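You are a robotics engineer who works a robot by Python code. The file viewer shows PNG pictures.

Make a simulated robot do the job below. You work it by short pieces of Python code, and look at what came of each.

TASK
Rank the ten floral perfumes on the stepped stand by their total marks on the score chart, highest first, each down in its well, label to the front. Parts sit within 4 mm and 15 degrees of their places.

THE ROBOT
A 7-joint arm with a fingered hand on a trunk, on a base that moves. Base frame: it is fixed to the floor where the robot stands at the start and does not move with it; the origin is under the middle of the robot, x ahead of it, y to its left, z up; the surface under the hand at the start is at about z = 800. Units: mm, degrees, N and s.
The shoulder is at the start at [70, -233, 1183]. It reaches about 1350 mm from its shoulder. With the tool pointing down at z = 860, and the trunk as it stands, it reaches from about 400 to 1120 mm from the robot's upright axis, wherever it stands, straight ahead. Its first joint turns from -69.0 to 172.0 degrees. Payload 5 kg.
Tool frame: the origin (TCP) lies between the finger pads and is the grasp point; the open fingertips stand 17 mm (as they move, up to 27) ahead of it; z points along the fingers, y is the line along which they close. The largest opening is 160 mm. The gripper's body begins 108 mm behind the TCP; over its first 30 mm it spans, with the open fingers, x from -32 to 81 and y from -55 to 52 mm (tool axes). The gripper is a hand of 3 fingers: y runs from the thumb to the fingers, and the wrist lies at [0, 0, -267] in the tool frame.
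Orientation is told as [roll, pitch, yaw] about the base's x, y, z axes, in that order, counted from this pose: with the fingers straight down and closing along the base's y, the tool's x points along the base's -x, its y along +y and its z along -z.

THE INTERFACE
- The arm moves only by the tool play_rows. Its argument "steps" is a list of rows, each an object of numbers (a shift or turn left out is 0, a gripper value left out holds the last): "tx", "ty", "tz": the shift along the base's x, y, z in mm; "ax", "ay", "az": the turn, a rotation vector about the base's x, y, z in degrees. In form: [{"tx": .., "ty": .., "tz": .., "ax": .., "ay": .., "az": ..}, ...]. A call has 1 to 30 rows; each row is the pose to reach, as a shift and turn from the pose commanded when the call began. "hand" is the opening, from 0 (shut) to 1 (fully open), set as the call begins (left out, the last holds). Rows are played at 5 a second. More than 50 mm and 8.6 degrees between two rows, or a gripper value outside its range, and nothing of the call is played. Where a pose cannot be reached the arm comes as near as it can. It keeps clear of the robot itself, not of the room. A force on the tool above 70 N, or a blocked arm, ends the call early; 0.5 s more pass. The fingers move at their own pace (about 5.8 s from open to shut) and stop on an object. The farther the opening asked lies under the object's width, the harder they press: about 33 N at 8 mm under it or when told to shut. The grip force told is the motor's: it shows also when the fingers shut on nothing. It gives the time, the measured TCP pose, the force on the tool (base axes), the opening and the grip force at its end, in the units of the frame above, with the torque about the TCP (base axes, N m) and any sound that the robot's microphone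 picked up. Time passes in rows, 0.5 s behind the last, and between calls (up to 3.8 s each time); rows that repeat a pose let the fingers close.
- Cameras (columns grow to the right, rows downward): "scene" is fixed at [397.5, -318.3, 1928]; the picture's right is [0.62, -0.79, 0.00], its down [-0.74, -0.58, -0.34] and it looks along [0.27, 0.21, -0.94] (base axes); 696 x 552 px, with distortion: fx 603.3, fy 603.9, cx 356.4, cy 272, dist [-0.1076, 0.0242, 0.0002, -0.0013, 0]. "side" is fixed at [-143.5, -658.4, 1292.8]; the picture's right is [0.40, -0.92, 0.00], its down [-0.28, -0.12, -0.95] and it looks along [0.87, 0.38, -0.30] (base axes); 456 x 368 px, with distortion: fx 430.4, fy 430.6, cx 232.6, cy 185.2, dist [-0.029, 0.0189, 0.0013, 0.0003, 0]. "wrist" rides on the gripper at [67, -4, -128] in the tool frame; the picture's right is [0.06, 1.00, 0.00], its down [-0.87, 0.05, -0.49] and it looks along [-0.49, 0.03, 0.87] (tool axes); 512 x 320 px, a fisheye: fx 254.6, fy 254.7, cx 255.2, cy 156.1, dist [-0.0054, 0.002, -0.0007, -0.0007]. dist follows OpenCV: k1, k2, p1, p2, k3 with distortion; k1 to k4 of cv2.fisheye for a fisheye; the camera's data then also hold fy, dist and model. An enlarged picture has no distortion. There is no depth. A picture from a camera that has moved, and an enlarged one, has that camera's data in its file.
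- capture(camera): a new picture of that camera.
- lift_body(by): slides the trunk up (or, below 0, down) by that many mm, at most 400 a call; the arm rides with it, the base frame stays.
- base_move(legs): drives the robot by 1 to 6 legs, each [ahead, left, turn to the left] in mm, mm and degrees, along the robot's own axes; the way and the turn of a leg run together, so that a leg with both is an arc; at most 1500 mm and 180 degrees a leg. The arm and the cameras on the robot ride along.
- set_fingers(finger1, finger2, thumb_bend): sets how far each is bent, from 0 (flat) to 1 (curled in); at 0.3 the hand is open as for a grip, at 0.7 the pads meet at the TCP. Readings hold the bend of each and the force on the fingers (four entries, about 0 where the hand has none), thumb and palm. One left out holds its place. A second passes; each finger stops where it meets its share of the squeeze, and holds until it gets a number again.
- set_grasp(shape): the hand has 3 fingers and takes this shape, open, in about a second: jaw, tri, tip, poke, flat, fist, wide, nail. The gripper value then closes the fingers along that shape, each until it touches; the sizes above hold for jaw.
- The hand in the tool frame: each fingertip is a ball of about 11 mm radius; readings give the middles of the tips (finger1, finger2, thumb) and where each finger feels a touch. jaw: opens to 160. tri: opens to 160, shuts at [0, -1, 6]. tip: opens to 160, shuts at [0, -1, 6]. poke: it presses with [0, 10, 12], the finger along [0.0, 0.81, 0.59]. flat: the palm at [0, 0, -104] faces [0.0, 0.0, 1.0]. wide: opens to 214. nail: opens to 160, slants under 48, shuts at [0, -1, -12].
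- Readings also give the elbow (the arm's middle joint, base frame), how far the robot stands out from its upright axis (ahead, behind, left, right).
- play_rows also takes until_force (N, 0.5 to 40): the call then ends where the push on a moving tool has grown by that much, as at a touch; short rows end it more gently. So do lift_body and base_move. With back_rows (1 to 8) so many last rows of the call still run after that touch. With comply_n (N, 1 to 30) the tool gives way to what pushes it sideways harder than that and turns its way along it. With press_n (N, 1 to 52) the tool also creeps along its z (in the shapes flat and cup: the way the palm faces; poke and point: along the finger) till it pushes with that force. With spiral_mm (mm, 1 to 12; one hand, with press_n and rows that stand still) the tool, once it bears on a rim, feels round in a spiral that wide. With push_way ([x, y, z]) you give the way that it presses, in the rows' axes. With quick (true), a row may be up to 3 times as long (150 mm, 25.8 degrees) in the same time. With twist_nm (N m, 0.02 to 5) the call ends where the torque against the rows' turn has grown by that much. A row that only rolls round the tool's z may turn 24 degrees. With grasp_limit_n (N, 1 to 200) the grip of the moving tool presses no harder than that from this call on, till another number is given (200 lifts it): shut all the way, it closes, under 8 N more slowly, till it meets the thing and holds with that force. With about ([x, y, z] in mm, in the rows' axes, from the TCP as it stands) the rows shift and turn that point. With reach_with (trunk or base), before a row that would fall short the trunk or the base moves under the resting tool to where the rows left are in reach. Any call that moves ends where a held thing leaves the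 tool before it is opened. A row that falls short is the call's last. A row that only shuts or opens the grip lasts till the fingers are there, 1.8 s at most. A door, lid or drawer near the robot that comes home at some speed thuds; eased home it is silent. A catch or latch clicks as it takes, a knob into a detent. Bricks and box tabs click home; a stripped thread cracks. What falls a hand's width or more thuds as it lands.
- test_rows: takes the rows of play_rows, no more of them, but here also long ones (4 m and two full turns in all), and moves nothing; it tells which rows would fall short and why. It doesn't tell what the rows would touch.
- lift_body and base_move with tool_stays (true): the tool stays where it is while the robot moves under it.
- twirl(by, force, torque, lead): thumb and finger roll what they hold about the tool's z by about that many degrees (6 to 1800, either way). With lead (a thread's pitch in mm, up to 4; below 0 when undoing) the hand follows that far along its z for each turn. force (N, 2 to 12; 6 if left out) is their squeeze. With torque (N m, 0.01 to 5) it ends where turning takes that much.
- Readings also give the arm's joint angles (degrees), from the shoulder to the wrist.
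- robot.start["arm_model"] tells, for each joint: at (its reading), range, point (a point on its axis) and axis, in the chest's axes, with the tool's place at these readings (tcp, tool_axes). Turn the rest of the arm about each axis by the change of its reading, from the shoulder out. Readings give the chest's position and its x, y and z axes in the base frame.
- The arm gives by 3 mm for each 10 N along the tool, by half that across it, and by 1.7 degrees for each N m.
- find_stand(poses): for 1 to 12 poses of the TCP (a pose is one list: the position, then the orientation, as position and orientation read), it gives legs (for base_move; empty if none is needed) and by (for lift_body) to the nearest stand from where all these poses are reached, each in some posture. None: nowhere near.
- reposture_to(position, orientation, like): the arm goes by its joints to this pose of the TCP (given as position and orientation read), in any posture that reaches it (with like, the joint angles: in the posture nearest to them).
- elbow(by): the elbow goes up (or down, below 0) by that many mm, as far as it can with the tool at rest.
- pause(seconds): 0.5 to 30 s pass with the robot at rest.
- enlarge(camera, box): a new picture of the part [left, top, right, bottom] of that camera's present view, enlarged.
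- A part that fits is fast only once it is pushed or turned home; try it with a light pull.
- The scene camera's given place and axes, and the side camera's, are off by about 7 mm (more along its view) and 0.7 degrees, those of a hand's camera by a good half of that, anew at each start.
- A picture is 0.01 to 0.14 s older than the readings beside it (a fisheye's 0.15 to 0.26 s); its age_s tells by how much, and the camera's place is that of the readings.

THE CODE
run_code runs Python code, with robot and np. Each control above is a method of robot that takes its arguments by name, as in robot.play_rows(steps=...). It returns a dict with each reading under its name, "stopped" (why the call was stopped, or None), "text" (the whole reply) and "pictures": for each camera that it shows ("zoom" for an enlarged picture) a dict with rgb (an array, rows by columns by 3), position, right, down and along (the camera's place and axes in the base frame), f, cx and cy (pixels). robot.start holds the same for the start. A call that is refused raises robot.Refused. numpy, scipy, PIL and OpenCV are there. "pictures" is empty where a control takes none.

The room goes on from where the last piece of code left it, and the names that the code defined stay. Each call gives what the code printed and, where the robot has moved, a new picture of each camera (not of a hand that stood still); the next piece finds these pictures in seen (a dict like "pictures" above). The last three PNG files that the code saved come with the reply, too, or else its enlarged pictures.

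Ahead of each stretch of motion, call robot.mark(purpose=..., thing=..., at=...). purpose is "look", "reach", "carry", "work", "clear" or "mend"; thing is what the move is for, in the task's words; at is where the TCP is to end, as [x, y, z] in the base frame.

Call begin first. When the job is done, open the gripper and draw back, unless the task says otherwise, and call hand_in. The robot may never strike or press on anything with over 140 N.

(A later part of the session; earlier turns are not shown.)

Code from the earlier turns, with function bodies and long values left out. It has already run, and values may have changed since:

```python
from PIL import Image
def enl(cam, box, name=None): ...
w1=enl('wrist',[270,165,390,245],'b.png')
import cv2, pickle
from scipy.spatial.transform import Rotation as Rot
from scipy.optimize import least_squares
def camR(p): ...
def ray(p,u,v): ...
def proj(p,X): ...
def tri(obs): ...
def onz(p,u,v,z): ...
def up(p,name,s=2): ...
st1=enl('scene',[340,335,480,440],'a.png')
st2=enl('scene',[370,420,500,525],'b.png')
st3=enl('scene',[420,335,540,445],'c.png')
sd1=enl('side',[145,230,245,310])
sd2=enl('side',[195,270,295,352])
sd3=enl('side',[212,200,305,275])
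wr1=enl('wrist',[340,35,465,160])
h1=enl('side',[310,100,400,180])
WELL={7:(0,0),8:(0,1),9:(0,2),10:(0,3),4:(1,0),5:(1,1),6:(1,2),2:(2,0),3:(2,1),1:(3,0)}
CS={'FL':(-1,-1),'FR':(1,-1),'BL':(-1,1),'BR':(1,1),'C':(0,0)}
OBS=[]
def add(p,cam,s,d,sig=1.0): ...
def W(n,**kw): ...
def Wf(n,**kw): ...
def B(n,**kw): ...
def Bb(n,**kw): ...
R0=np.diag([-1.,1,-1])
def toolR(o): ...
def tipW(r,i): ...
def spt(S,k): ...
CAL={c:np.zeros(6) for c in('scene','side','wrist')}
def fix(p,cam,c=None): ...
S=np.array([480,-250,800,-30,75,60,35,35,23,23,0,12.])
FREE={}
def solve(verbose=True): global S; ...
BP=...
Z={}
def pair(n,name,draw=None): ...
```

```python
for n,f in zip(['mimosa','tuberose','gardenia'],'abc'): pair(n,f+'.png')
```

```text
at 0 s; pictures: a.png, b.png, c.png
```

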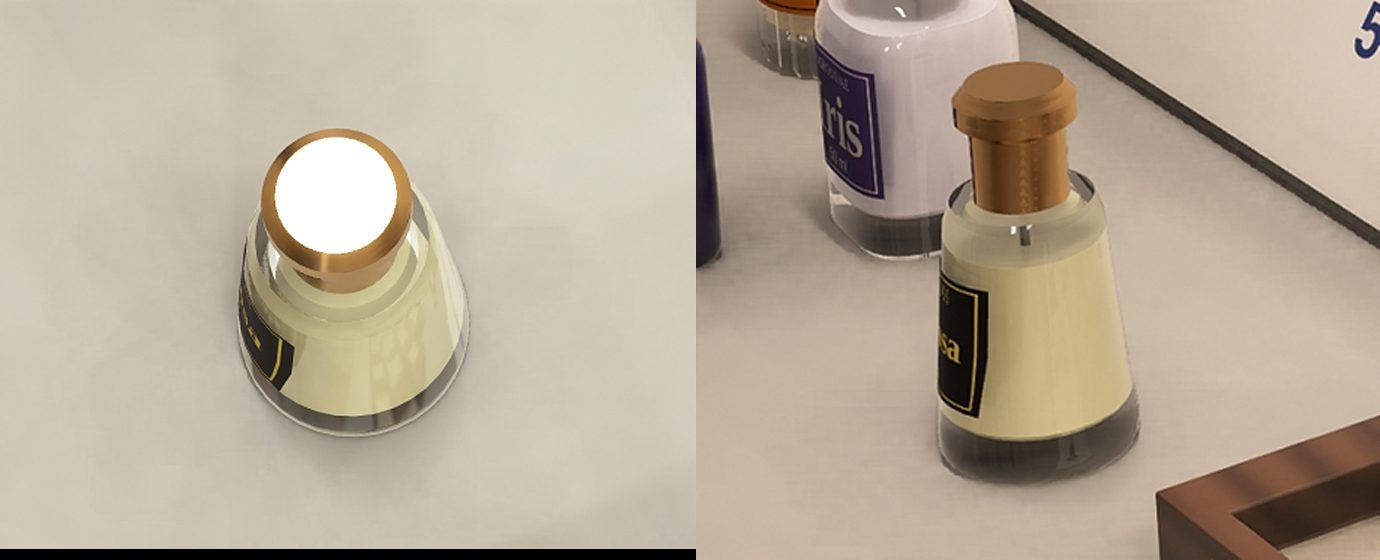

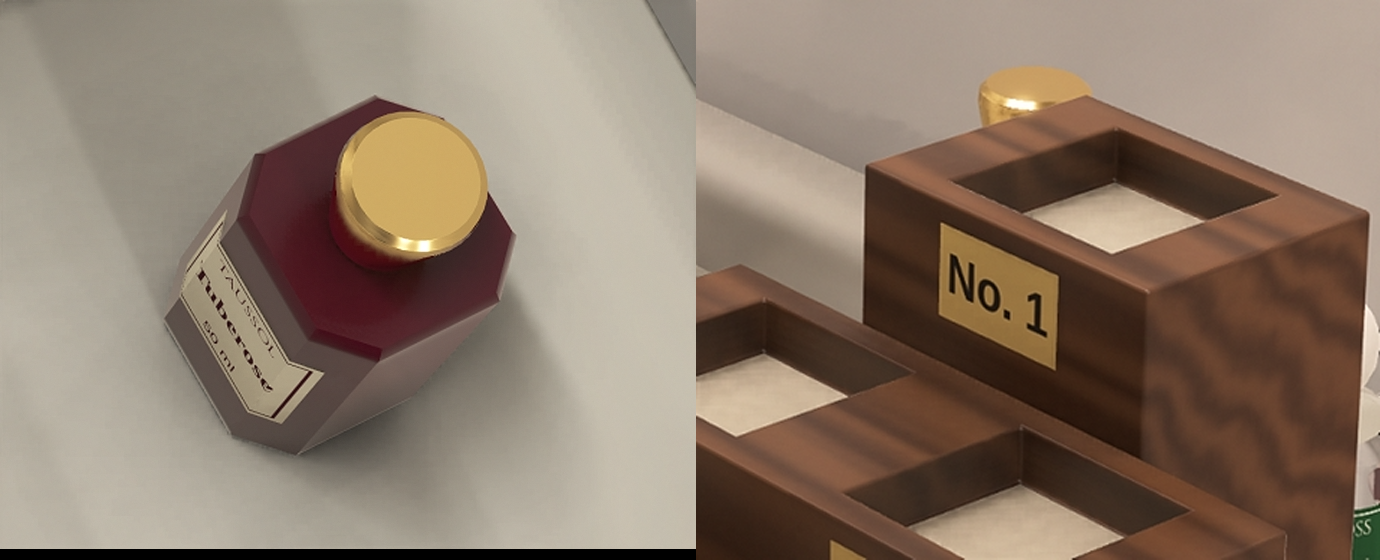

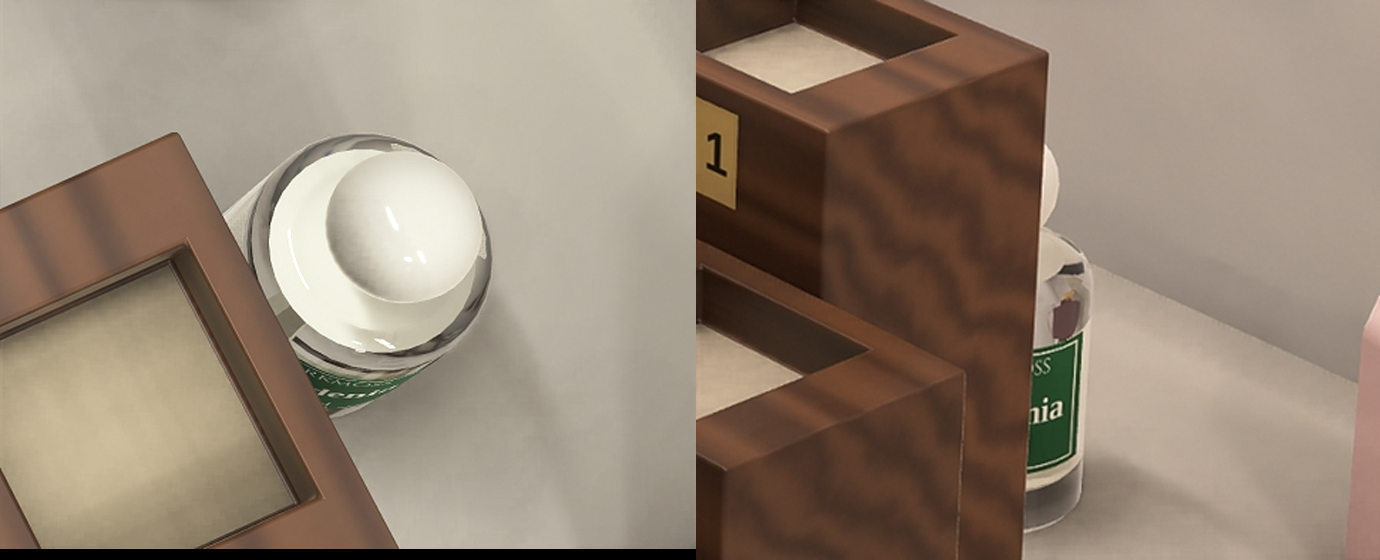

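```python
pair('peony','a.png')
up(robot.start['pictures']['scene'],'b.png',2); up(robot.start['pictures']['side'],'c.png',2)
```

```text
at 0 s; pictures: a.png, b.png, c.png
```

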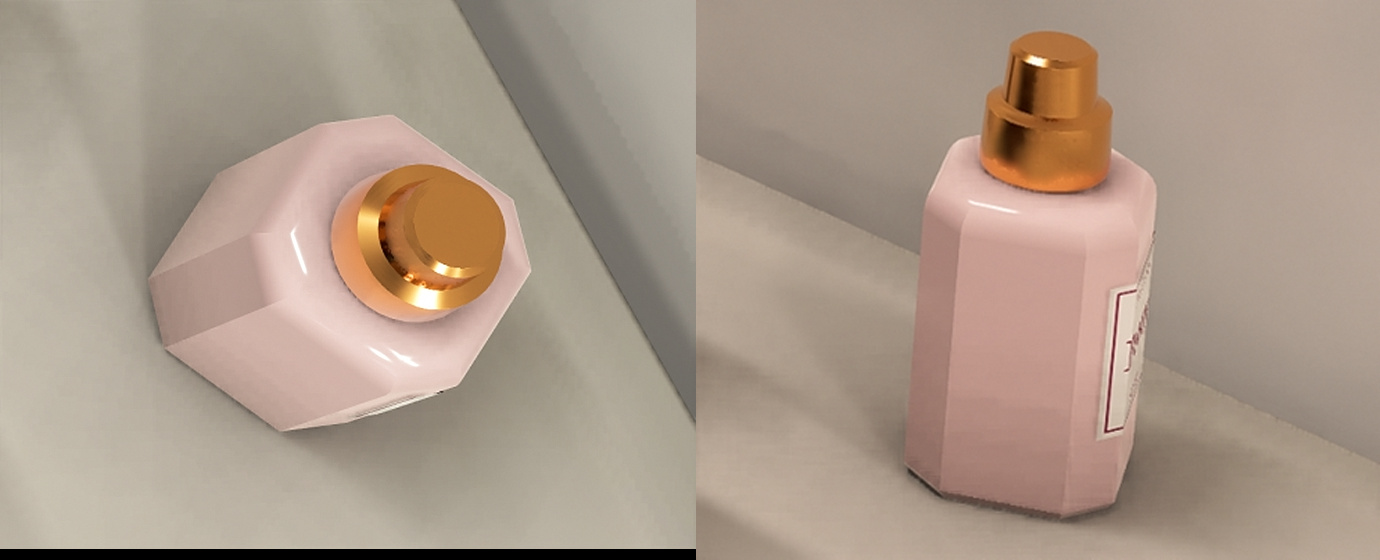

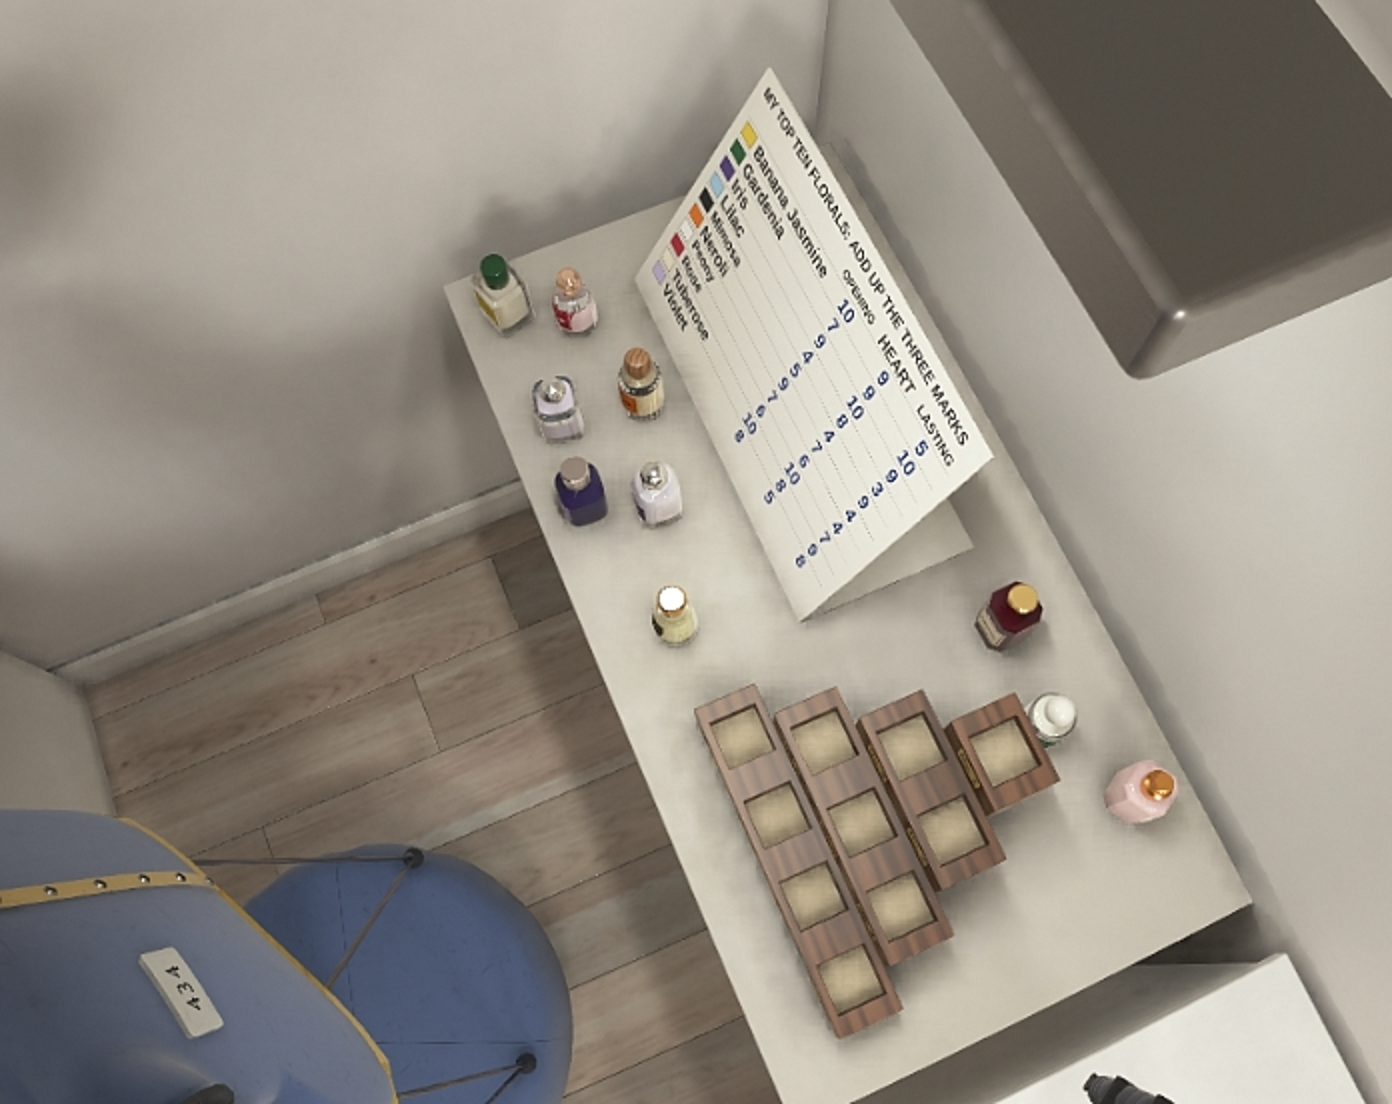

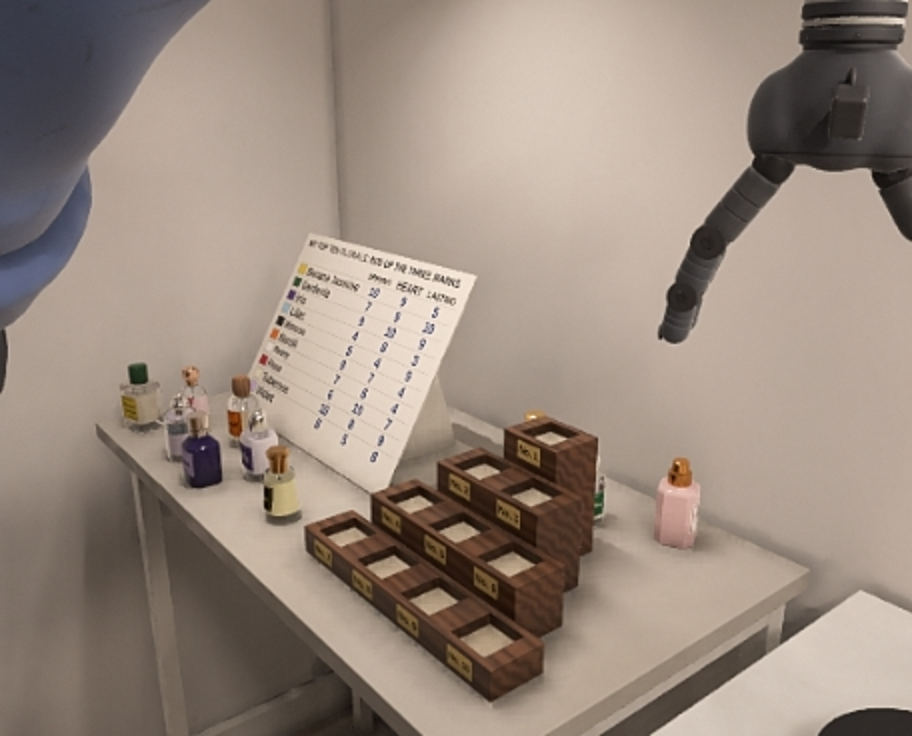

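```python
TOP={'banana':((324,129),(1023,116)),'rose':((324,137),(1028,142)),'lilac':((320,150),(1040,107)),'neroli':((332,149),(1040,115)),'violet':((318,155),(1025,98)),'mimosa':((336,195),(1013,80)),'tuberose':((416,179),(1035,82)),'peony':((455,223),(1054,43))}
for n,(a,b) in TOP.items():
    k=('top',n)
    add(Z[n]['scene'],'scene',1,{k:a},sig=2);add(Z[n]['side'],'side',1.5,{k:(b[0]-696,b[1])},sig=1.3)
    X,e=tri([(fix(OBS[-2][0],'scene'),)+OBS[-2][2:4],(fix(OBS[-1][0],'side'),)+OBS[-1][2:4]]);FREE[k]=X;print(n,X,e)
solve()
print(FREE)
sc=fix(robot.start['pictures']['scene'],'scene');sd=fix(robot.start['pictures']['side'],'side')
def uv(X):
    t=np.radians(S[3]);d=np.array(X[:2])-S[:2]
    return np.r_[d@[np.sin(t),-np.cos(t)],d@[np.cos(t),np.sin(t)],X[2:]]
def xy(Q):
    t=np.radians(S[3])
    return np.r_[S[:2]+Q[0]*np.array([np.sin(t),-np.cos(t)])+Q[1]*np.array([np.cos(t),np.sin(t)]),Q[2:]]
h=lambda a:((a[0]+.5)/2-.5,(a[1]+.5)/2-.5)
CH={}
for n,a,b in [('TL',(769,68),(311,234)),('TR',(992,457),(476,275)),('BR',(804,621),(386,495)),('tabFL',(443,288),(97,425)),('tabBR',(1252,902),(808,570)),('legR',(972,547),(455,450))]:
    X,e=tri([(sc,)+h(a),(sd,)+h(b)]);CH[n]=X;print(n,X,e,uv(X))
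for n,a,z in [('BL',(635,277),801),('tabBL',(832,143),801),('floorwall',(520,497),0),('floorwall2',(85,688),0),('white',(1283,955),800)]:
    X=onz(sc,*h(a),z);CH[n]=X;print(n,X,uv(X))
for k in FREE: print(k,uv(FREE[k]))
for z in (1200,1300,1400,1500,1600,1700):
    print(z,[uv(onz(sc,*h(a),z)) for a in [(1138,378),(1391,282),(890,0)]])
print('robot',uv([0,0,0]),'shoulder',uv([70,-233,1183]))
```

```text
banana [770.36 267.64 897.09] [0.08, 0.08]
rose [810.03 203.7  892.03] [0.61, 0.61]
lilac [707.88 136.49 892.04] [0.05, 0.05]
neroli [778.07  85.78 900.91] [0.14, 0.14]
violet [654.51  59.22 893.49] [0.45, 0.45]
mimosa [614.07 -91.1  888.1 ] [0.03, 0.03]
tuberose [ 808.42 -340.85  902.98] [0.05, 0.05]
peony [ 748.08 -531.26  899.02] [0.15, 0.15]
S [ 509.73 -316.25  800.89  -27.89   78.     61.73   31.18   35.14   23.38
   23.37    1.46   12.02] 
sd [3.17 2.07 2.88 0.18]
{'scene': array([-3.07,  8.02, -5.84,  0.39,  0.27,  0.41]), 'side': array([-1.72,  3.72, -0.06,  0.53,  0.05,  0.2 ]), 'wrist': array([ 2.62,  3.61, -0.19,  0.28,  0.06, -0.26])}
rms 0.6570080319214456
scene ('b', 3, 'FL') [-3.05  1.53]
scene ('b', 2, 'FL') [-2.12  2.  ]
{('top', 'banana'): array([770.06, 267.18, 897.43]), ('top', 'rose'): array([809.61, 203.41, 892.39]), ('top', 'lilac'): array([707.66, 136.2 , 892.32]), ('top', 'neroli'): array([777.77,  85.52, 901.21]), ('top', 'violet'): array([654.3 ,  59.08, 893.75]), ('top', 'mimosa'): array([613.94, -91.19, 888.3 ]), ('top', 'tuberose'): array([ 808.14, -340.89,  903.18]), ('top', 'peony'): array([ 747.8 , -531.19,  899.17])}
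TL [1018.46  117.5  1065.  ] [0.98, 0.98] [-621.32  246.78 1065.  ]
TR [ 821.   -253.53 1068.21] [0.3, 0.3] [-201.02  245.79 1068.21]
BR [ 692.54 -188.51  813.01] [0.62, 0.62] [-198.4   101.84  813.01]
tabFL [752.44 348.44 796.2 ] [0.82, 0.82] [-701.03  -96.36  796.2 ]
tabBR [ 738.6  -675.96  801.18] [1.0, 1.0] [210.9  370.53 801.18]
legR [ 833.   -249.26  833.04] [27.87, 27.87] [-210.4   254.4   833.04]
BL [890.22 190.58 801.  ] [-625.94   99.25  801.  ]
tabBL [1168.36  129.63  801.  ] [-702.16  373.61  801.  ]
floorwall [784.77 427.09   0.  ] [-785.66 -104.57    0.  ]
floorwall2 [ 68.59 776.18   0.  ] [-759.25 -900.86    0.  ]
white [ 716.38 -726.05  800.  ] [265.56 374.32 800.  ]
('top', 'banana') [-637.44  -42.78  897.43]
('top', 'rose') [-599.57   22.    892.39]
('top', 'lilac') [-492.48  -36.67  892.32]
('top', 'neroli') [-480.48   49.    901.21]
('top', 'violet') [-399.36  -47.77  893.75]
('top', 'mimosa') [-247.66  -13.16  888.3 ]
('top', 'tuberose') [-117.79  275.28  903.18]
('top', 'peony') [ 78.64 310.95 899.17]
1200 [array([-172.82,  314.32, 1200.  ]), array([-166.8 ,  531.65, 1200.  ]), array([-540.55,  308.09, 1200.  ])]
1300 [array([-140.71,  256.95, 1300.  ]), array([-135.52,  444.54, 1300.  ]), array([-458.12,  251.57, 1300.  ])]
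1400 [array([-108.61,  199.57, 1400.  ]), array([-104.24,  357.42, 1400.  ]), array([-375.7 ,  195.05, 1400.  ])]
1500 [array([ -76.51,  142.2 , 1500.  ]), array([ -72.96,  270.31, 1500.  ]), array([-293.27,  138.53, 1500.  ])]
1600 [array([ -44.41,   84.83, 1600.  ]), array([ -41.68,  183.2 , 1600.  ]), array([-210.84,   82.01, 1600.  ])]
1700 [array([ -12.3 ,   27.46, 1700.  ]), array([ -10.4 ,   96.08, 1700.  ]), array([-128.42,   25.49, 1700.  ])]
robot [ -41.12 -598.46    0.  ] shoulder [ 132.09 -427.61 1183.  ]
at 0 s; pictures: none, as the robot has not moved
```

```python
def T2(n,a,b):
    return tri([(fix(Z[n]['scene'],'scene'),)+a,(fix(Z[n]['side'],'side'),(b[0]-696+.5)/1.5-.5,(b[1]+.5)/1.5-.5)])
for a,b in [((230,254),(936,273)),((324,350),(1013,289)),((357,447),(1029,414)),((270,362),(952,395)),((389,496),(1046,476)),((537,391),(1168,432))]:
    X,e=T2('banana',a,b);print('banana',uv(X)-uv(FREE[('top','banana')])*[1,1,0],e)
X,e=T2('iris',(328,187),(1047,141));print('iris dome centre',X,uv(X),e)
X,e=tri([(fix(Z['gardenia']['scene'],'scene'),404,227),(fix(w1,'wrist'),311,270)]);print('gardenia ball',X,uv(X),e)
def sz(n,a,z): return uv(onz(fix(Z[n]['scene'],'scene'),*a,z))
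def sdz(n,b,z): return uv(onz(fix(Z[n]['side'],'side'),(b[0]-696+.5)/1.5-.5,(b[1]+.5)/1.5-.5,z))
zt=S[2]
print('tub bottom',[sz('tuberose',a,zt+1) for a in [(163,320),(232,437),(299,455)]])
for z in (868,872,876): print('tub top',z,[sz('tuberose',a,z)[:2] for a in [(236,215),(308,338),(380,361),(499,301),(517,235),(376,96),(255,154)]])
print('peony bottom',[sz('peony',a,zt+1) for a in [(217,174),(149,279),(165,348),(280,431)]])
print('violet bottom',[sz('violet',a,zt+1) for a in [(360,448),(465,410)]],[sdz('violet',a,zt) for a in [(1040,494),(1145,468),(960,455),(990,488)]])
print('iris bottom',[sz('iris',a,zt+1) for a in [(335,454),(440,418)]])
print('lilac bottom',[sz('lilac',a,zt+1) for a in [(360,459),(462,431)]])
# wall corner
for z in (1000,1100):
    o1,d1=ray(sc,*h((823,70)));o2,d2=ray(sd,*h((337,130)))
    t=np.linalg.solve(np.c_[d1[:2],-d2[:2]],(o2-o1)[:2]);print('corner',uv(o1+t[0]*d1))
def intool(p,u,v,r,x):
    o,d=ray(p,u,v);R=toolR(r['orientation']);o=R.T@(o-np.array(r['position']));d=R.T@d
    return o+d*(x-o[0])/d[0]
for a,x in [((445,200),28),((321,453),27),((295,603),15)]: print(intool(fix(h1,'side'),*h(a),robot.start,x))
print(intool(sd,*h((775,165)),robot.start,15))
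hh=enl('side',[320,0,456,180]);up(hh,'a.png')
```

```text
banana [ -9.07 -25.82 854.07] [0.48, 0.48]
banana [ 21.4  -15.22 855.7 ] [0.17, 0.17]
banana [ 23.07 -15.43 819.17] [0.03, 0.03]
banana [ -4.17 -26.42 819.06] [1.23, 1.23]
banana [ 25.49 -13.03 800.68] [0.63, 0.63]
banana [ 14.46  25.26 800.92] [0.36, 0.36]
iris dome centre [699.56   0.36 881.21] [-368.63   19.7   881.21] [0.05, 0.05]
gardenia ball [ 751.49 -426.38  874.21] [-15.73 265.19 874.21] [0.24, 0.24]
tub bottom [array([-129.8 ,  254.05,  801.89]), array([-103.7 ,  255.34,  801.89]), array([-95.37, 265.5 , 801.89])]
tub top 868 [array([-131.01,  254.69]), array([-104.97,  255.72]), array([-95.88, 265.71]), array([-97.21, 291.1 ]), array([-106.97,  300.22]), array([-141.03,  289.28]), array([-140.02,  263.43])]
tub top 872 [array([-130.28,  253.33]), array([-104.34,  254.37]), array([-95.28, 264.31]), array([-96.61, 289.61]), array([-106.34,  298.7 ]), array([-140.27,  287.8 ]), array([-139.26,  262.04])]
tub top 876 [array([-129.55,  251.98]), array([-103.72,  253.01]), array([-94.69, 262.92]), array([-96.01, 288.12]), array([-105.7 ,  297.17]), array([-139.5 ,  286.31]), array([-138.5 ,  260.65])]
peony bottom [array([ 53.71, 312.84, 801.89]), array([ 65.95, 290.77, 801.89]), array([ 78.55, 287.06, 801.89]), array([100.84, 299.32, 801.89])]
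violet bottom [array([-378.52,  -58.18,  801.89]), array([-377.69,  -36.22,  801.89])] [array([-379.48,  -60.85,  800.89]), array([-377.36,  -35.19,  800.89]), array([-412.31,  -67.68,  800.89]), array([-390.08,  -69.01,  800.89])]
iris bottom [array([-348.05,    8.46,  801.89]), array([-346.77,   30.35,  801.89])]
lilac bottom [array([-472.03,  -48.2 ,  801.89]), array([-469.55,  -26.94,  801.89])]
corner [-770.11  391.08  843.27]
corner [-770.11  391.08  843.27]
[ 28.    71.09 -57.92]
[ 27.    85.48 -19.28]
[15.   89.27  7.11]
[  15.     35.56 -109.09]
at 0 s; pictures: a.png
```

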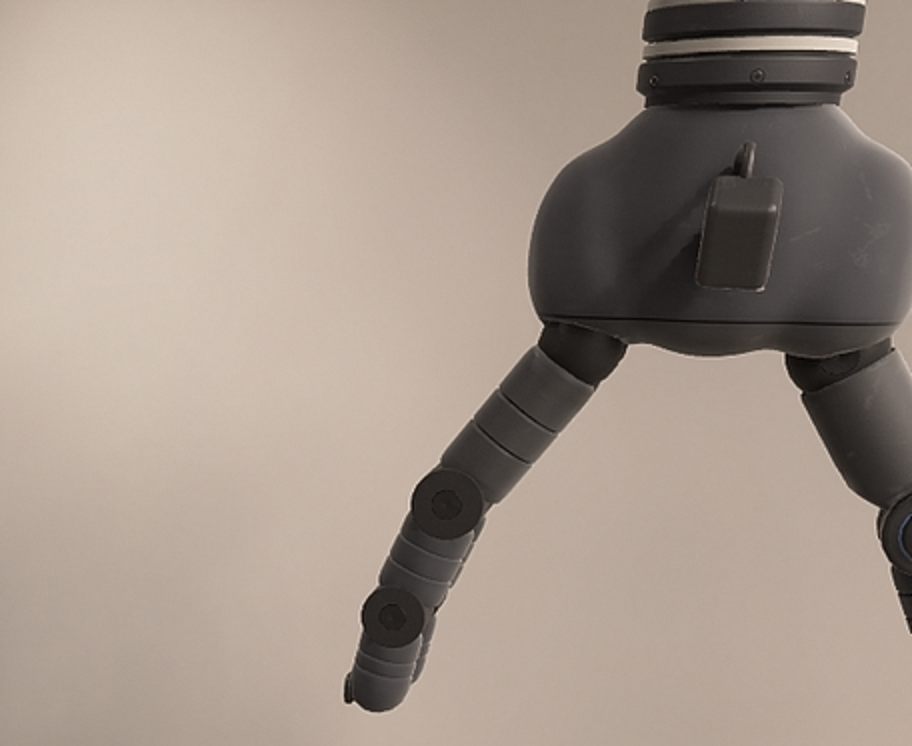

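```python
BOT={n:FREE[('top',n)][:2].copy() for n in TOP}
BOT['iris']=np.array([699.56,0.36]);BOT['gardenia']=np.array([751.49,-426.38])
PHI=dict(iris=-3.5,tuberose=2.7,gardenia=75,banana=17,rose=15,violet=-3,neroli=15,mimosa=0,peony=119,lilac=-96.6)
RANK=dict(iris=1,tuberose=2,gardenia=3,banana=4,rose=5,violet=6,neroli=7,mimosa=8,peony=9,lilac=10)
last=robot.start
def row(P,R,P0,Rc):
    d=np.array(P)-P0;a=np.degrees(Rot.from_matrix(R@Rc.T).as_rotvec())
    return dict(tx=float(d[0]),ty=float(d[1]),tz=float(d[2]),ax=float(a[0]),ay=float(a[1]),az=float(a[2]))
P0=np.array(last['position']);Rc=toolR(last['orientation'])
for n in RANK:
    w=spt(S,('w',RANK[n],'C'))
    y=S[3]+PHI[n]
    rows=[row(np.r_[BOT[n],1050],toolR([0,0,y]),P0,Rc),row(np.r_[BOT[n],855],toolR([0,0,y]),P0,Rc),row(np.r_[BOT[n],1000],toolR([0,0,y]),P0,Rc),row(w+[0,0,110],toolR([0,0,S[3]]),P0,Rc),row(w+[0,0,40],toolR([0,0,S[3]]),P0,Rc)]
    t=robot.test_rows(steps=rows);print(n,t['text'])
print(t.keys())
```

```text
iris would fall short: row 1, 2, 3, 4 (row 1: joint 2, 5 at its end (1 is at the shoulder); short by 121.0 mm and 5.0 degrees; another posture of the arm reaches the last pose; with reach_with the robot looks for a place from which the rows are in reach)
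fingertips at the last pose, as now bent (base frame): [[701.0, -316.0, 972.0], [728.0, -330.0, 972.0], [629.0, -484.0, 974.0]]
tuberose every row is in reach
fingertips at the last pose, as now bent (base frame): [[665.0, -253.0, 936.0], [691.0, -267.0, 937.0], [593.0, -421.0, 939.0]]
gardenia every row is in reach
fingertips at the last pose, as now bent (base frame): [[628.0, -322.0, 936.0], [655.0, -336.0, 937.0], [556.0, -490.0, 939.0]]
banana would fall short: row 1, 2, 3, 4 (row 1: joint 2, 5 at its end (1 is at the shoulder); short by 398.0 mm and 4.0 degrees; another posture of the arm reaches the last pose; with reach_with the robot looks for a place from which the rows are in reach)
fingertips at the last pose, as now bent (base frame): [[629.0, -189.0, 901.0], [655.0, -203.0, 901.0], [557.0, -357.0, 904.0]]
rose would fall short: row 1, 2, 3, 4 (row 1: joint 2, 5 at its end (1 is at the shoulder); short by 354.0 mm and 5.0 degrees; another posture of the arm reaches the last pose; with reach_with the robot looks for a place from which the rows are in reach)
fingertips at the last pose, as now bent (base frame): [[592.0, -258.0, 901.0], [619.0, -272.0, 901.0], [520.0, -426.0, 904.0]]
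violet would fall short: row 1, 2, 3, 4 (row 1: joint 2, 5 at its end (1 is at the shoulder); short by 161.0 mm and 7.0 degrees; another posture of the arm reaches the last pose; with reach_with the robot looks for a place from which the rows are in reach)
fingertips at the last pose, as now bent (base frame): [[556.0, -327.0, 901.0], [582.0, -341.0, 901.0], [484.0, -495.0, 904.0]]
neroli would fall short: row 1, 2, 3, 4 (row 1: joint 2, 5 at its end (1 is at the shoulder); short by 233.0 mm and 4.0 degrees; another posture of the arm reaches the last pose; with reach_with the robot looks for a place from which the rows are in reach)
fingertips at the last pose, as now bent (base frame): [[592.0, -126.0, 866.0], [619.0, -140.0, 866.0], [520.0, -294.0, 869.0]]
mimosa would fall short: row 2, 3 (row 2: joint 1, 2 at its end (1 is at the shoulder); short by 98.0 mm and 0.0 degrees; another posture of the arm reaches the last pose; with reach_with the robot looks for a place from which the rows are in reach)
fingertips at the last pose, as now bent (base frame): [[556.0, -195.0, 866.0], [582.0, -209.0, 866.0], [484.0, -363.0, 869.0]]
peony every row is in reach
fingertips at the last pose, as now bent (base frame): [[519.0, -264.0, 866.0], [546.0, -278.0, 866.0], [447.0, -432.0, 869.0]]
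lilac would fall short: row 1, 2, 3, 4 (row 1: joint 2, 5 at its end (1 is at the shoulder); short by 252.0 mm and 38.0 degrees; another posture of the arm reaches the last pose; with reach_with the robot looks for a place from which the rows are in reach)
fingertips at the last pose, as now bent (base frame): [[483.0, -333.0, 866.0], [509.0, -347.0, 866.0], [411.0, -501.0, 869.0]]
dict_keys(['stopped', 'text', 'would fall short', 'fingertips at the last pose, as now bent (base frame)', 'pictures'])
at 0 s; pictures: scene, wrist, side
```

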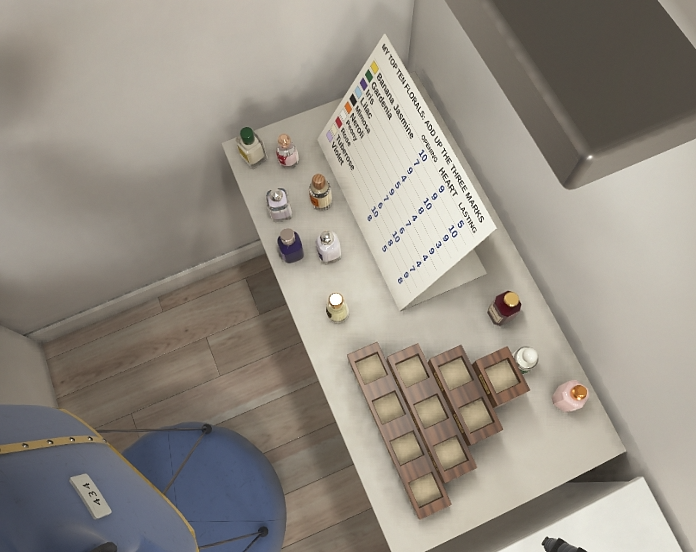

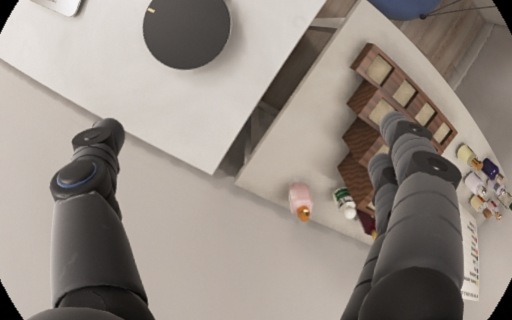

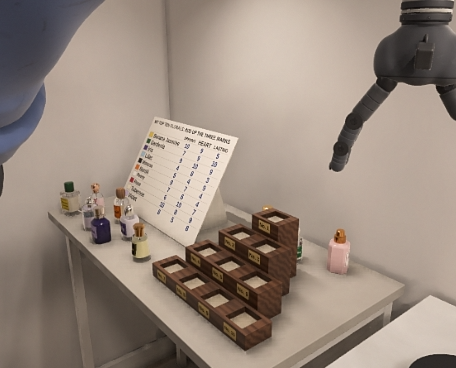

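```python
AM=robot.start['arm_model']
q0=np.array(AM['at']);RNG=np.array(AM['range']);AP=np.array(AM['point']);AA=np.array(AM['axis']);AA/=np.linalg.norm(AA,axis=1)[:,None]
def rod(a,t):
    K=np.array([[0,-a[2],a[1]],[a[2],0,-a[0]],[-a[1],a[0],0]]);return np.eye(3)+np.sin(t)*K+(1-np.cos(t))*K@K
def fk(q):
    R=np.eye(3);t=np.zeros(3);ps=[];ax=[]
    for i in range(7):
        ps.append(R@AP[i]+t);ax.append(R@AA[i])
        Ri=rod(AA[i],np.radians(q[i]-q0[i]));t=t+R@(AP[i]-Ri@AP[i]);R=R@Ri
    return R@np.array(AM['tcp'])+t,R@np.array(AM['tool_axes']).T,np.array(ps),np.array(ax)
MID=RNG.mean(1);HALF=(RNG[:,1]-RNG[:,0])/2
def ik(P,R,q,it=60,null=1.0):
    q=np.array(q,float)
    for k in range(it):
        p,Rr,ps,ax=fk(q)
        e=np.r_[(P-p)/300,Rot.from_matrix(R@Rr.T).as_rotvec()]
        J=np.vstack([np.cross(ax,p-ps).T/300,ax.T])
        Ji=J.T@np.linalg.inv(J@J.T+1e-3*np.eye(6))
        g=-((q-MID)/HALF)**5*.3*null*(k<it-5)
        dq=Ji@e+(np.eye(7)-Ji@J)@g
        m=np.abs(dq).max();dq*=min(1,.25/max(m,1e-9))
        q=np.clip(q+np.degrees(dq),RNG[:,0],RNG[:,1])
    p,Rr,ps,ax=fk(q)
    return q,np.linalg.norm(P-p)+300*np.linalg.norm(Rot.from_matrix(R@Rr.T).as_rotvec()),ps
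poses=[]
for n in RANK: poses.append((n,np.r_[BOT[n],855],S[3]+PHI[n]))
poses+= [('w1',spt(S,('w',1,'C'))+[0,0,130],S[3]),('w7',spt(S,('w',7,'C'))+[0,0,40],S[3]),('w10',spt(S,('w',10,'C'))+[0,0,40],S[3])]
print(robot.find_stand(poses=[[*map(float,p),0,0,float(y)] for n,p,y in poses if n!='violet'])['text'])
def evalstand(u,v,hd,dz,seed,verbose=False):
    C=np.r_[xy([u,v]),1182+dz];Rb=rod([0,0,1],np.radians(hd));worst=99
    for n,p,y in poses:
        q,e,ps=ik(Rb.T@(p-C),Rb.T@toolR([0,0,y]),seed,it=40)
        m=min((q-RNG[:,0]).min(),(RNG[:,1]-q).min())-(e if e>1 else 0);worst=min(worst,m)
        if verbose: print(n,q.round(0),round(e,1),'elbow',uv(Rb@ps[3]+C).round(0))
    return worst
print(evalstand(-41,-598,0,0,q0,True))
import time;t0=time.time();res=[]
for u in (-41,-200,-350):
  for hd in (-28,0,25,45):
    for dz in (0,170,330):
        res.append((round(evalstand(u,-590,hd,dz,q0),1),u,hd,dz))
print(sorted(res,reverse=True),time.time()-t0)
```

```text
legs: [[0.0, 0.0, 15.0]]
by: -200.0
iris [-66. 147.  64. 110. -65.  13. 119.] 188.5 elbow [ 159.   98. 1370.]
tuberose [-56. 144.  36.  97. -54.  23.  81.] 0.0 elbow [ 208.   72. 1421.]
gardenia [-50. 137.  28. 103. -53.  21.   5.] 0.0 elbow [ 288.   46. 1435.]
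banana [-66. 147.  66.  96. -62.  17. 109.] 579.4 elbow [ 159.   98. 1372.]
rose [-66. 147.  64.  93. -62.  18. 103.] 520.9 elbow [ 159.   98. 1370.]
violet [-66. 147.  67. 114. -65.  12. 127.] 247.6 elbow [ 159.   98. 1372.]
neroli [-66. 147.  63.  98. -64.  17.  99.] 347.4 elbow [ 160.   98. 1370.]
mimosa [-62. 147.  57. 124. -61.  11. 119.] 53.6 elbow [ 168.   86. 1400.]
peony [-47. 133.  21.  98. -52.  24. -49.] 0.0 elbow [ 332.   30. 1432.]
lilac [-66. 147.  75. 106. -76.   9. 172.] 435.0 elbow [ 158.   96. 1377.]
w1 [-28. 137.  28. 112. -64.  34.  81.] 0.0 elbow [ 346.  -61. 1546.]
w7 [-50. 142.  43. 133. -55.  11. 113.] 0.0 elbow [ 242.   43. 1463.]
w10 [-22. 123.   9. 141. -56.   8.  90.] 0.0 elbow [ 469.  -81. 1462.]
-579.3594718808931
[(np.float64(-140.1), -350, 45, 330), (np.float64(-204.0), -350, 45, 170), (np.float64(-233.8), -350, 25, 170), (np.float64(-239.1), -350, 0, 0), (np.float64(-263.2), -350, 25, 0), (np.float64(-264.1), -200, 45, 170), (np.float64(-286.1), -350, 45, 0), (np.float64(-288.6), -200, 25, 0), (np.float64(-291.4), -200, 45, 0), (np.float64(-295.7), -41, 45, 0), (np.float64(-308.8), -41, 25, 0), (np.float64(-333.1), -41, 45, 170), (np.float64(-341.0), -350, 0, 170), (np.float64(-354.2), -200, 25, 170), (np.float64(-357.3), -200, 0, 0), (np.float64(-451.3), -200, 45, 330), (np.float64(-458.2), -350, 25, 330), (np.float64(-465.1), -41, 25, 170), (np.float64(-468.6), -200, 0, 170), (np.float64(-516.1), -350, 0, 330), (np.float64(-541.4), -350, -28, 0), (np.float64(-566.7), -41, 45, 330), (np.float64(-575.3), -200, 25, 330), (np.float64(-580.4), -41, 0, 0), (np.float64(-622.1), -200, 0, 330), (np.float64(-634.0), -41, 25, 330), (np.float64(-651.9), -350, -28, 170), (np.float64(-671.6), -41, 0, 170), (np.float64(-747.3), -200, -28, 0), (np.float64(-797.0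), -350, -28, 330), (np.float64(-801.2), -41, 0, 330), (np.float64(-846.6), -200, -28, 170), (np.float64(-964.1), -41, -28, 0), (np.float64(-978.5), -200, -28, 330), (np.float64(-1054.9), -41, -28, 170), (np.float64(-1176.6), -41, -28, 330)] 3.502251148223877
at 0 s; pictures: scene, wrist, side
```

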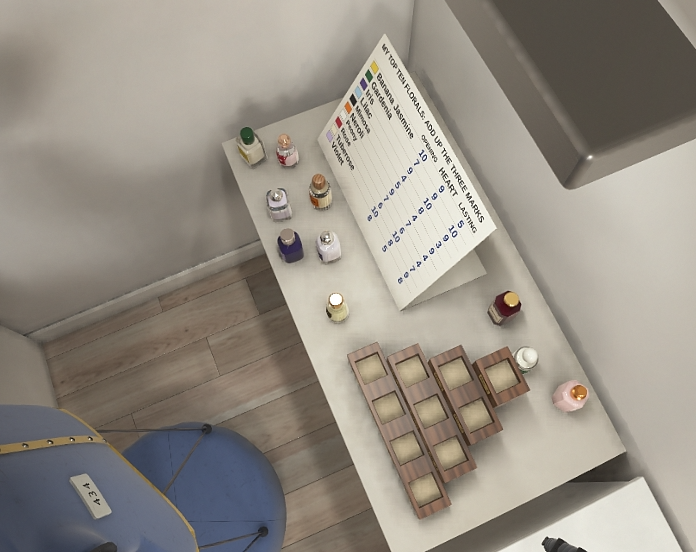

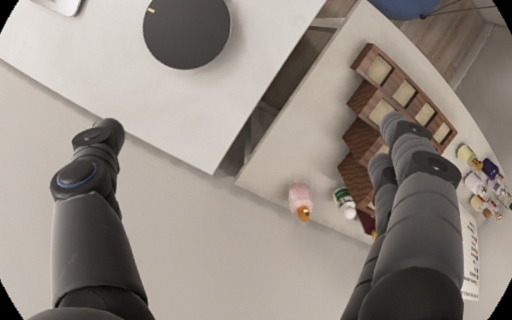

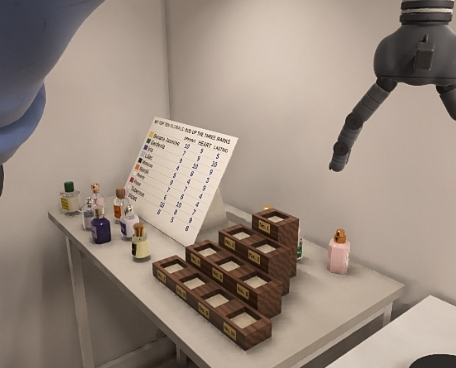

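```python
seed=np.array([110,40,-110,110,-55,20,80.])
print(evalstand(-41,-598,0,0,seed,True))
res=[]
for u in (-41,-200,-350):
  for hd in (-28,-14,0,15,30):
    for dz in (-200,0,170,330):
        res.append((round(float(evalstand(u,-595,hd,dz,seed)),1),u,hd,dz))
print(sorted(res,reverse=True))
print(evalstand(-41,-598,0,200,seed,True))
print(evalstand(-41,-598,15,0,seed,True))
```

```text
iris [ 110.   20. -114.  108.  -68.   13.  118.] 0.0 elbow [  29.   94. 1359.]
tuberose [ 110.   44. -119.   95.  -74.   13.   74.] 0.0 elbow [ 260.   99. 1316.]
gardenia [ 112.   54. -119.  100.  -77.   11.   -3.] 0.0 elbow [ 355.   69. 1302.]
banana [ 108.   -8. -114.   75.  -69.   23.   95.] 0.0 elbow [-222.  -17. 1335.]
rose [ 107.   -3. -115.   76.  -69.   23.   92.] 0.0 elbow [-183.   13. 1335.]
violet [ 111.   15. -112.  111.  -67.   13.  125.] 0.0 elbow [ -18.   81. 1366.]
neroli [ 109.    9. -115.   91.  -68.   18.   94.] 0.0 elbow [ -72.   67. 1352.]
mimosa [ 112.   31. -114.  123.  -69.    9.  118.] 0.0 elbow [ 138.  103. 1359.]
peony [ 112.   60. -119.   95.  -79.   10.  -59.] 0.0 elbow [ 407.   46. 1285.]
lilac [ 95.  10. -93.  95. -84.   5. 172.] 218.5 elbow [ -84.   87. 1236.]
w1 [ 139.   53. -128.  110.  -84.   27.   77.] 0.0 elbow [ 388.   -6. 1443.]
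w7 [ 116.   46. -116.  132.  -73.    8.  111.] 0.0 elbow [ 286.   82. 1351.]
w10 [ 119.   78. -115.  141.  -84.    7.   89.] 40.0 elbow [ 540.  -55. 1247.]
-218.45607511005053
[(-62.9, -350, -28, 330), (-64.8, -200, -28, 330), (-96.5, -350, -14, 330), (-105.6, -200, -14, 330), (-114.1, -41, 0, 330), (-118.2, -41, -14, 330), (-124.1, -350, 0, 330), (-129.9, -350, -28, 170), (-136.4, -200, 0, 330), (-138.5, -200, -28, 170), (-142.7, -350, 15, 330), (-148.8, -350, 30, 330), (-151.2, -41, 15, 330), (-151.6, -350, -28, -200), (-154.3, -41, -14, 170), (-161.0, -350, -28, 0), (-161.2, -200, 15, 330), (-163.0, -200, -28, -200), (-165.2, -200, -28, 0), (-166.2, -350, -14, 170), (-170.8, -41, 30, 330), (-170.8, -200, -14, 170), (-180.9, -200, 30, 330), (-189.1, -41, -14, 0), (-189.5, -41, -14, -200), (-189.8, -41, 0, 170), (-191.8, -200, -14, -200), (-194.6, -200, -14, 0), (-196.2, -350, 0, 170), (-198.1, -350, -14, 0), (-200.0, -200, 0, 170), (-216.9, -350, 15, 170), (-217.2, -41, 15, 170), (-219.9, -350, 30, 170), (-220.3, -41, 0, 0), (-221.5, -41, 0, -200), (-231.0, -200, 0, 0), (-231.1, -200, 15, 170), (-237.8, -41, 30, 170), (-244.4, -41, 15, 0), (-249.9, -200, 30, 170), (-251.6, -350, 15, 0), (-277.8, -350, 30, 0), (-281.7, -200, 30, 0), (-292.6, -41, -28, -200), (-314.1, -41, -28, 0), (-329.5, -350, 0, -200), (-347.8, -41, -28, 170), (-388.4, -350, 0, 0), (-404.2, -41, -28, 330), (-449.2, -350, -14, -200), (-549.8, -200, 0, -200), (-575.4, -41, 15, -200), (-621.5, -200, 15, -200), (-655.7, -200, 15, 0), (-752.6, -41, 30, 0), (-1004.0, -350, 15, -200), (-1114.7, -200, 30, -200), (-1145.6, -41, 30, -200), (-1336.0, -350, 30, -200)]
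iris [  91.   20. -112.  101.  -68.   -3.  111.] 0.0 elbow [  13.  119. 1376.]
tuberose [  88.   44. -109.   88.  -70.   -0.   69.] 0.0 elbow [ 249.  117. 1363.]
gardenia [  87.   54. -107.   94.  -70.   -3.   -7.] 0.0 elbow [ 343.   87. 1359.]
banana [  88.   -9. -111.   67.  -70.    7.   88.] 0.0 elbow [-235.   -3. 1354.]
rose [  89.   -4. -111.   67.  -70.    7.   85.] 0.0 elbow [-196.   28. 1357.]
violet [  91.   14. -112.  103.  -68.   -4.  119.] 0.0 elbow [ -37.  106. 1378.]
neroli [  90.    9. -112.   84.  -68.    3.   88.] 0.0 elbow [ -86.   89. 1373.]
mimosa [  90.   31. -113.  116.  -69.   -9.  111.] 0.0 elbow [ 120.  131. 1374.]
peony [  86.   60. -106.   89.  -71.   -1.  -62.] 0.0 elbow [ 395.   63. 1356.]
lilac [ 75.   9. -89.  87. -84. -15. 172.] 178.2 elbow [ -82.   70. 1240.]
w1 [ 115.   59. -119.  113.  -78.    9.   80.] 0.0 elbow [ 397.   47. 1506.]
w7 [  91.   46. -113.  125.  -71.  -12.  105.] 0.0 elbow [ 267.  113. 1377.]
w10 [  78.   76. -101.  132.  -75.  -17.   82.] 0.0 elbow [ 526.  -36. 1346.]
-178.18520439841473
iris [ 112.   39. -116.  116.  -72.   10.  122.] 0.0 elbow [  22.  144. 1340.]
tuberose [ 113.   66. -118.  102.  -81.    8.   75.] 0.0 elbow [ 278.  125. 1273.]
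gardenia [ 114.   77. -116.  107.  -84.    5.   -4.] 29.5 elbow [ 370.   84. 1238.]
banana [ 108.   11. -115.   87.  -69.   19.  102.] 0.0 elbow [-235.   45. 1344.]
rose [ 108.   16. -116.   87.  -69.   19.   98.] 0.0 elbow [-190.   75. 1340.]
violet [ 111.   33. -115.  119.  -70.   10.  130.] 0.0 elbow [ -35.  132. 1351.]
neroli [ 110.   29. -116.  101.  -70.   14.   99.] 0.0 elbow [ -77.  123. 1344.]
mimosa [ 114.   50. -116.  131.  -74.    6.  121.] 0.0 elbow [ 132.  148. 1328.]
peony [ 109.   84. -108.  100.  -84.    3.  -60.] 82.0 elbow [ 419.   54. 1209.]
lilac [ 97.  28. -97. 105. -84.   6. 172.] 242.6 elbow [-103.  135. 1249.]
w1 [ 160.   72. -142.  116.  -84.   23.   76.] 150.9 elbow [ 398.   32. 1365.]
w7 [ 119.   67. -117.  140.  -81.    7.  114.] 0.0 elbow [ 289.  116. 1294.]
w10 [ 18. 119. -34. 144. -60.   6.  86.] 19.7 elbow [ 478.  -93. 1442.]
-242.61237885014103
at 0 s; pictures: none, as the robot has not moved
```

```python
def onv(p,a,v):
    o,d=ray(p,*a);o2=uv(o);d2=uv(o+d)-o2;return o2+d2*(v-o2[1])/d2[1]
for a in [(1318,0),(1391,105)]: print(onv(sc,h(a),391))
zt_=onv(sc,h((1391,105)),391)[2]
c=uv(onz(sc,*h((1180,315)),zt_));print(c,onv(sc,h((1138,378)),c[1]))
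bx=enl('scene',[430,0,696,210],'a.png');bl=enl('scene',[0,290,200,450],'b.png')
poses=[]
for n in RANK: poses.append((n,np.r_[BOT[n],855],S[3]+PHI[n]+(180 if n=='lilac' else 0)))
poses+= [('w1',spt(S,('w',1,'C'))+[0,0,130],S[3]),('w7',spt(S,('w',7,'C'))+[0,0,40],S[3]),('w10',spt(S,('w',10,'C'))+[0,0,40],S[3]+179),('w9h',spt(S,('w',9,'C'))+[0,0,180],S[3]),('irish',np.r_[BOT['iris'],1000],S[3])]
def evalstand(u,v,hd,dz,seed,verbose=False):
    C=np.r_[xy([u,v]),1182+dz];Rb=rod([0,0,1],np.radians(hd));worst=99;ev=-999
    for n,p,y in poses:
        s=seed.copy();s[6]=np.clip(60-y,-150,150)
        q,e,ps=ik(Rb.T@(p-C),Rb.T@toolR([0,0,y]),s,it=40)
        m=min((q-RNG[:,0]).min(),(RNG[:,1]-q).min())-(e if e>1 else 0);worst=min(worst,m)
        E=uv(Rb@ps[3]+C)
        if E[0]<50: ev=max(ev,E[1])
        if verbose: print(n,q.round(0),round(e,1),'elbow',E.round(0))
    return round(float(worst),1),round(float(ev))
res=[]
for u in (-41,-200,-350):
  for hd in (-45,-28,-14,0):
    for dz in (0,170,300):
        res.append((evalstand(u,-595,hd,dz,seed),u,hd,dz))
for r in sorted(res,reverse=True): print(r)
print(evalstand(-41,-598,-28,250,seed,True))
```

```text
[-255.08  391.   1442.43]
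[-182.73  391.   1437.73]
[-117.57  214.42 1437.73] [-116.92  214.42 1374.12]
((9.8, 26), -350, -28, 300)
((8.5, 121), -41, 0, 300)
((8.5, 87), -200, -14, 300)
((6.1, 78), -350, -14, 300)
((5.0, 34), -350, -28, 170)
((4.0, 122), -41, 0, 170)
((3.6, 132), -200, 0, 300)
((3.4, 87), -200, -14, 170)
((0.8, 123), -350, 0, 300)
((0.0, 2), -200, -28, 0)
((0.0, 0), -350, -28, 0)
((-13.4, 34), -200, -28, 300)
((-15.5, 35), -200, -28, 170)
((-27.0, -66), -350, -45, 0)
((-32.6, -47), -350, -45, 300)
((-36.9, 56), -200, -14, 0)
((-40.4, 97), -41, 0, 0)
((-43.4, 43), -41, -14, 0)
((-47.4, -34), -350, -45, 170)
((-61.3, 70), -41, -14, 170)
((-78.6, 87), -350, -14, 170)
((-93.0, 133), -200, 0, 170)
((-100.9, 69), -41, -14, 300)
((-182.2, 132), -350, 0, 170)
((-234.0, 54), -350, -14, 0)
((-282.6, -66), -200, -45, 0)
((-295.5, 105), -200, 0, 0)
((-311.3, -34), -200, -45, 170)
((-314.1, -13), -41, -28, 0)
((-318.7, -35), -200, -45, 300)
((-347.8, 14), -41, -28, 170)
((-388.0, 105), -350, 0, 0)
((-390.5, 13), -41, -28, 300)
((-552.0, -999), -41, -45, 0)
((-601.8, -999), -41, -45, 170)
((-637.6, -999), -41, -45, 300)
iris [  84.  -12. -110.   79.  -70.   -2.   95.] 0.0 elbow [  31.    6. 1361.]
tuberose [  84.    5. -110.   63.  -69.    4.   57.] 0.0 elbow [ 197.   28. 1364.]
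gardenia [  85.   15. -110.   72.  -68.    2.  -17.] 0.0 elbow [ 295.   18. 1372.]
banana [  74.  -23. -103.   43.  -79.   -7.   66.] 372.8 elbow [ -66.  -50. 1283.]
rose [  75.  -23. -103.   38.  -78.   -4.   61.] 325.6 elbow [ -66.  -47. 1293.]
violet [  83.  -16. -110.   83.  -71.   -4.  102.] 0.0 elbow [  -0.   -5. 1357.]
neroli [  80.  -23. -107.   56.  -74.   -1.   67.] 40.7 elbow [ -65.  -37. 1331.]
mimosa [  86.   -1. -113.   97.  -68.   -7.   97.] 0.0 elbow [ 143.   28. 1379.]
peony [  84.   19. -109.   66.  -68.    4.  -71.] 0.0 elbow [ 337.    8. 1369.]
lilac [  80.  -23. -108.   66.  -74.   -3.    9.] 44.4 elbow [ -65.  -37. 1334.]
w1 [ 106.   21. -116.   96.  -68.   13.   74.] 0.0 elbow [ 355.  -11. 1569.]
w7 [  88.   12. -114.  107.  -67.   -9.   93.] 0.0 elbow [ 272.   25. 1402.]
w10 [  86.   38. -113.  117.  -68.  -14. -102.] 0.0 elbow [ 506.  -69. 1392.]
w9h [ 103.   29. -115.  122.  -68.   -0.   90.] 0.0 elbow [ 433.  -34. 1532.]
irish [ 100.  -12. -110.   87.  -68.   10.  100.] 0.0 elbow [  32.    6. 1510.]
(-372.8, 6)
at 0 s; pictures: a.png, b.png
```

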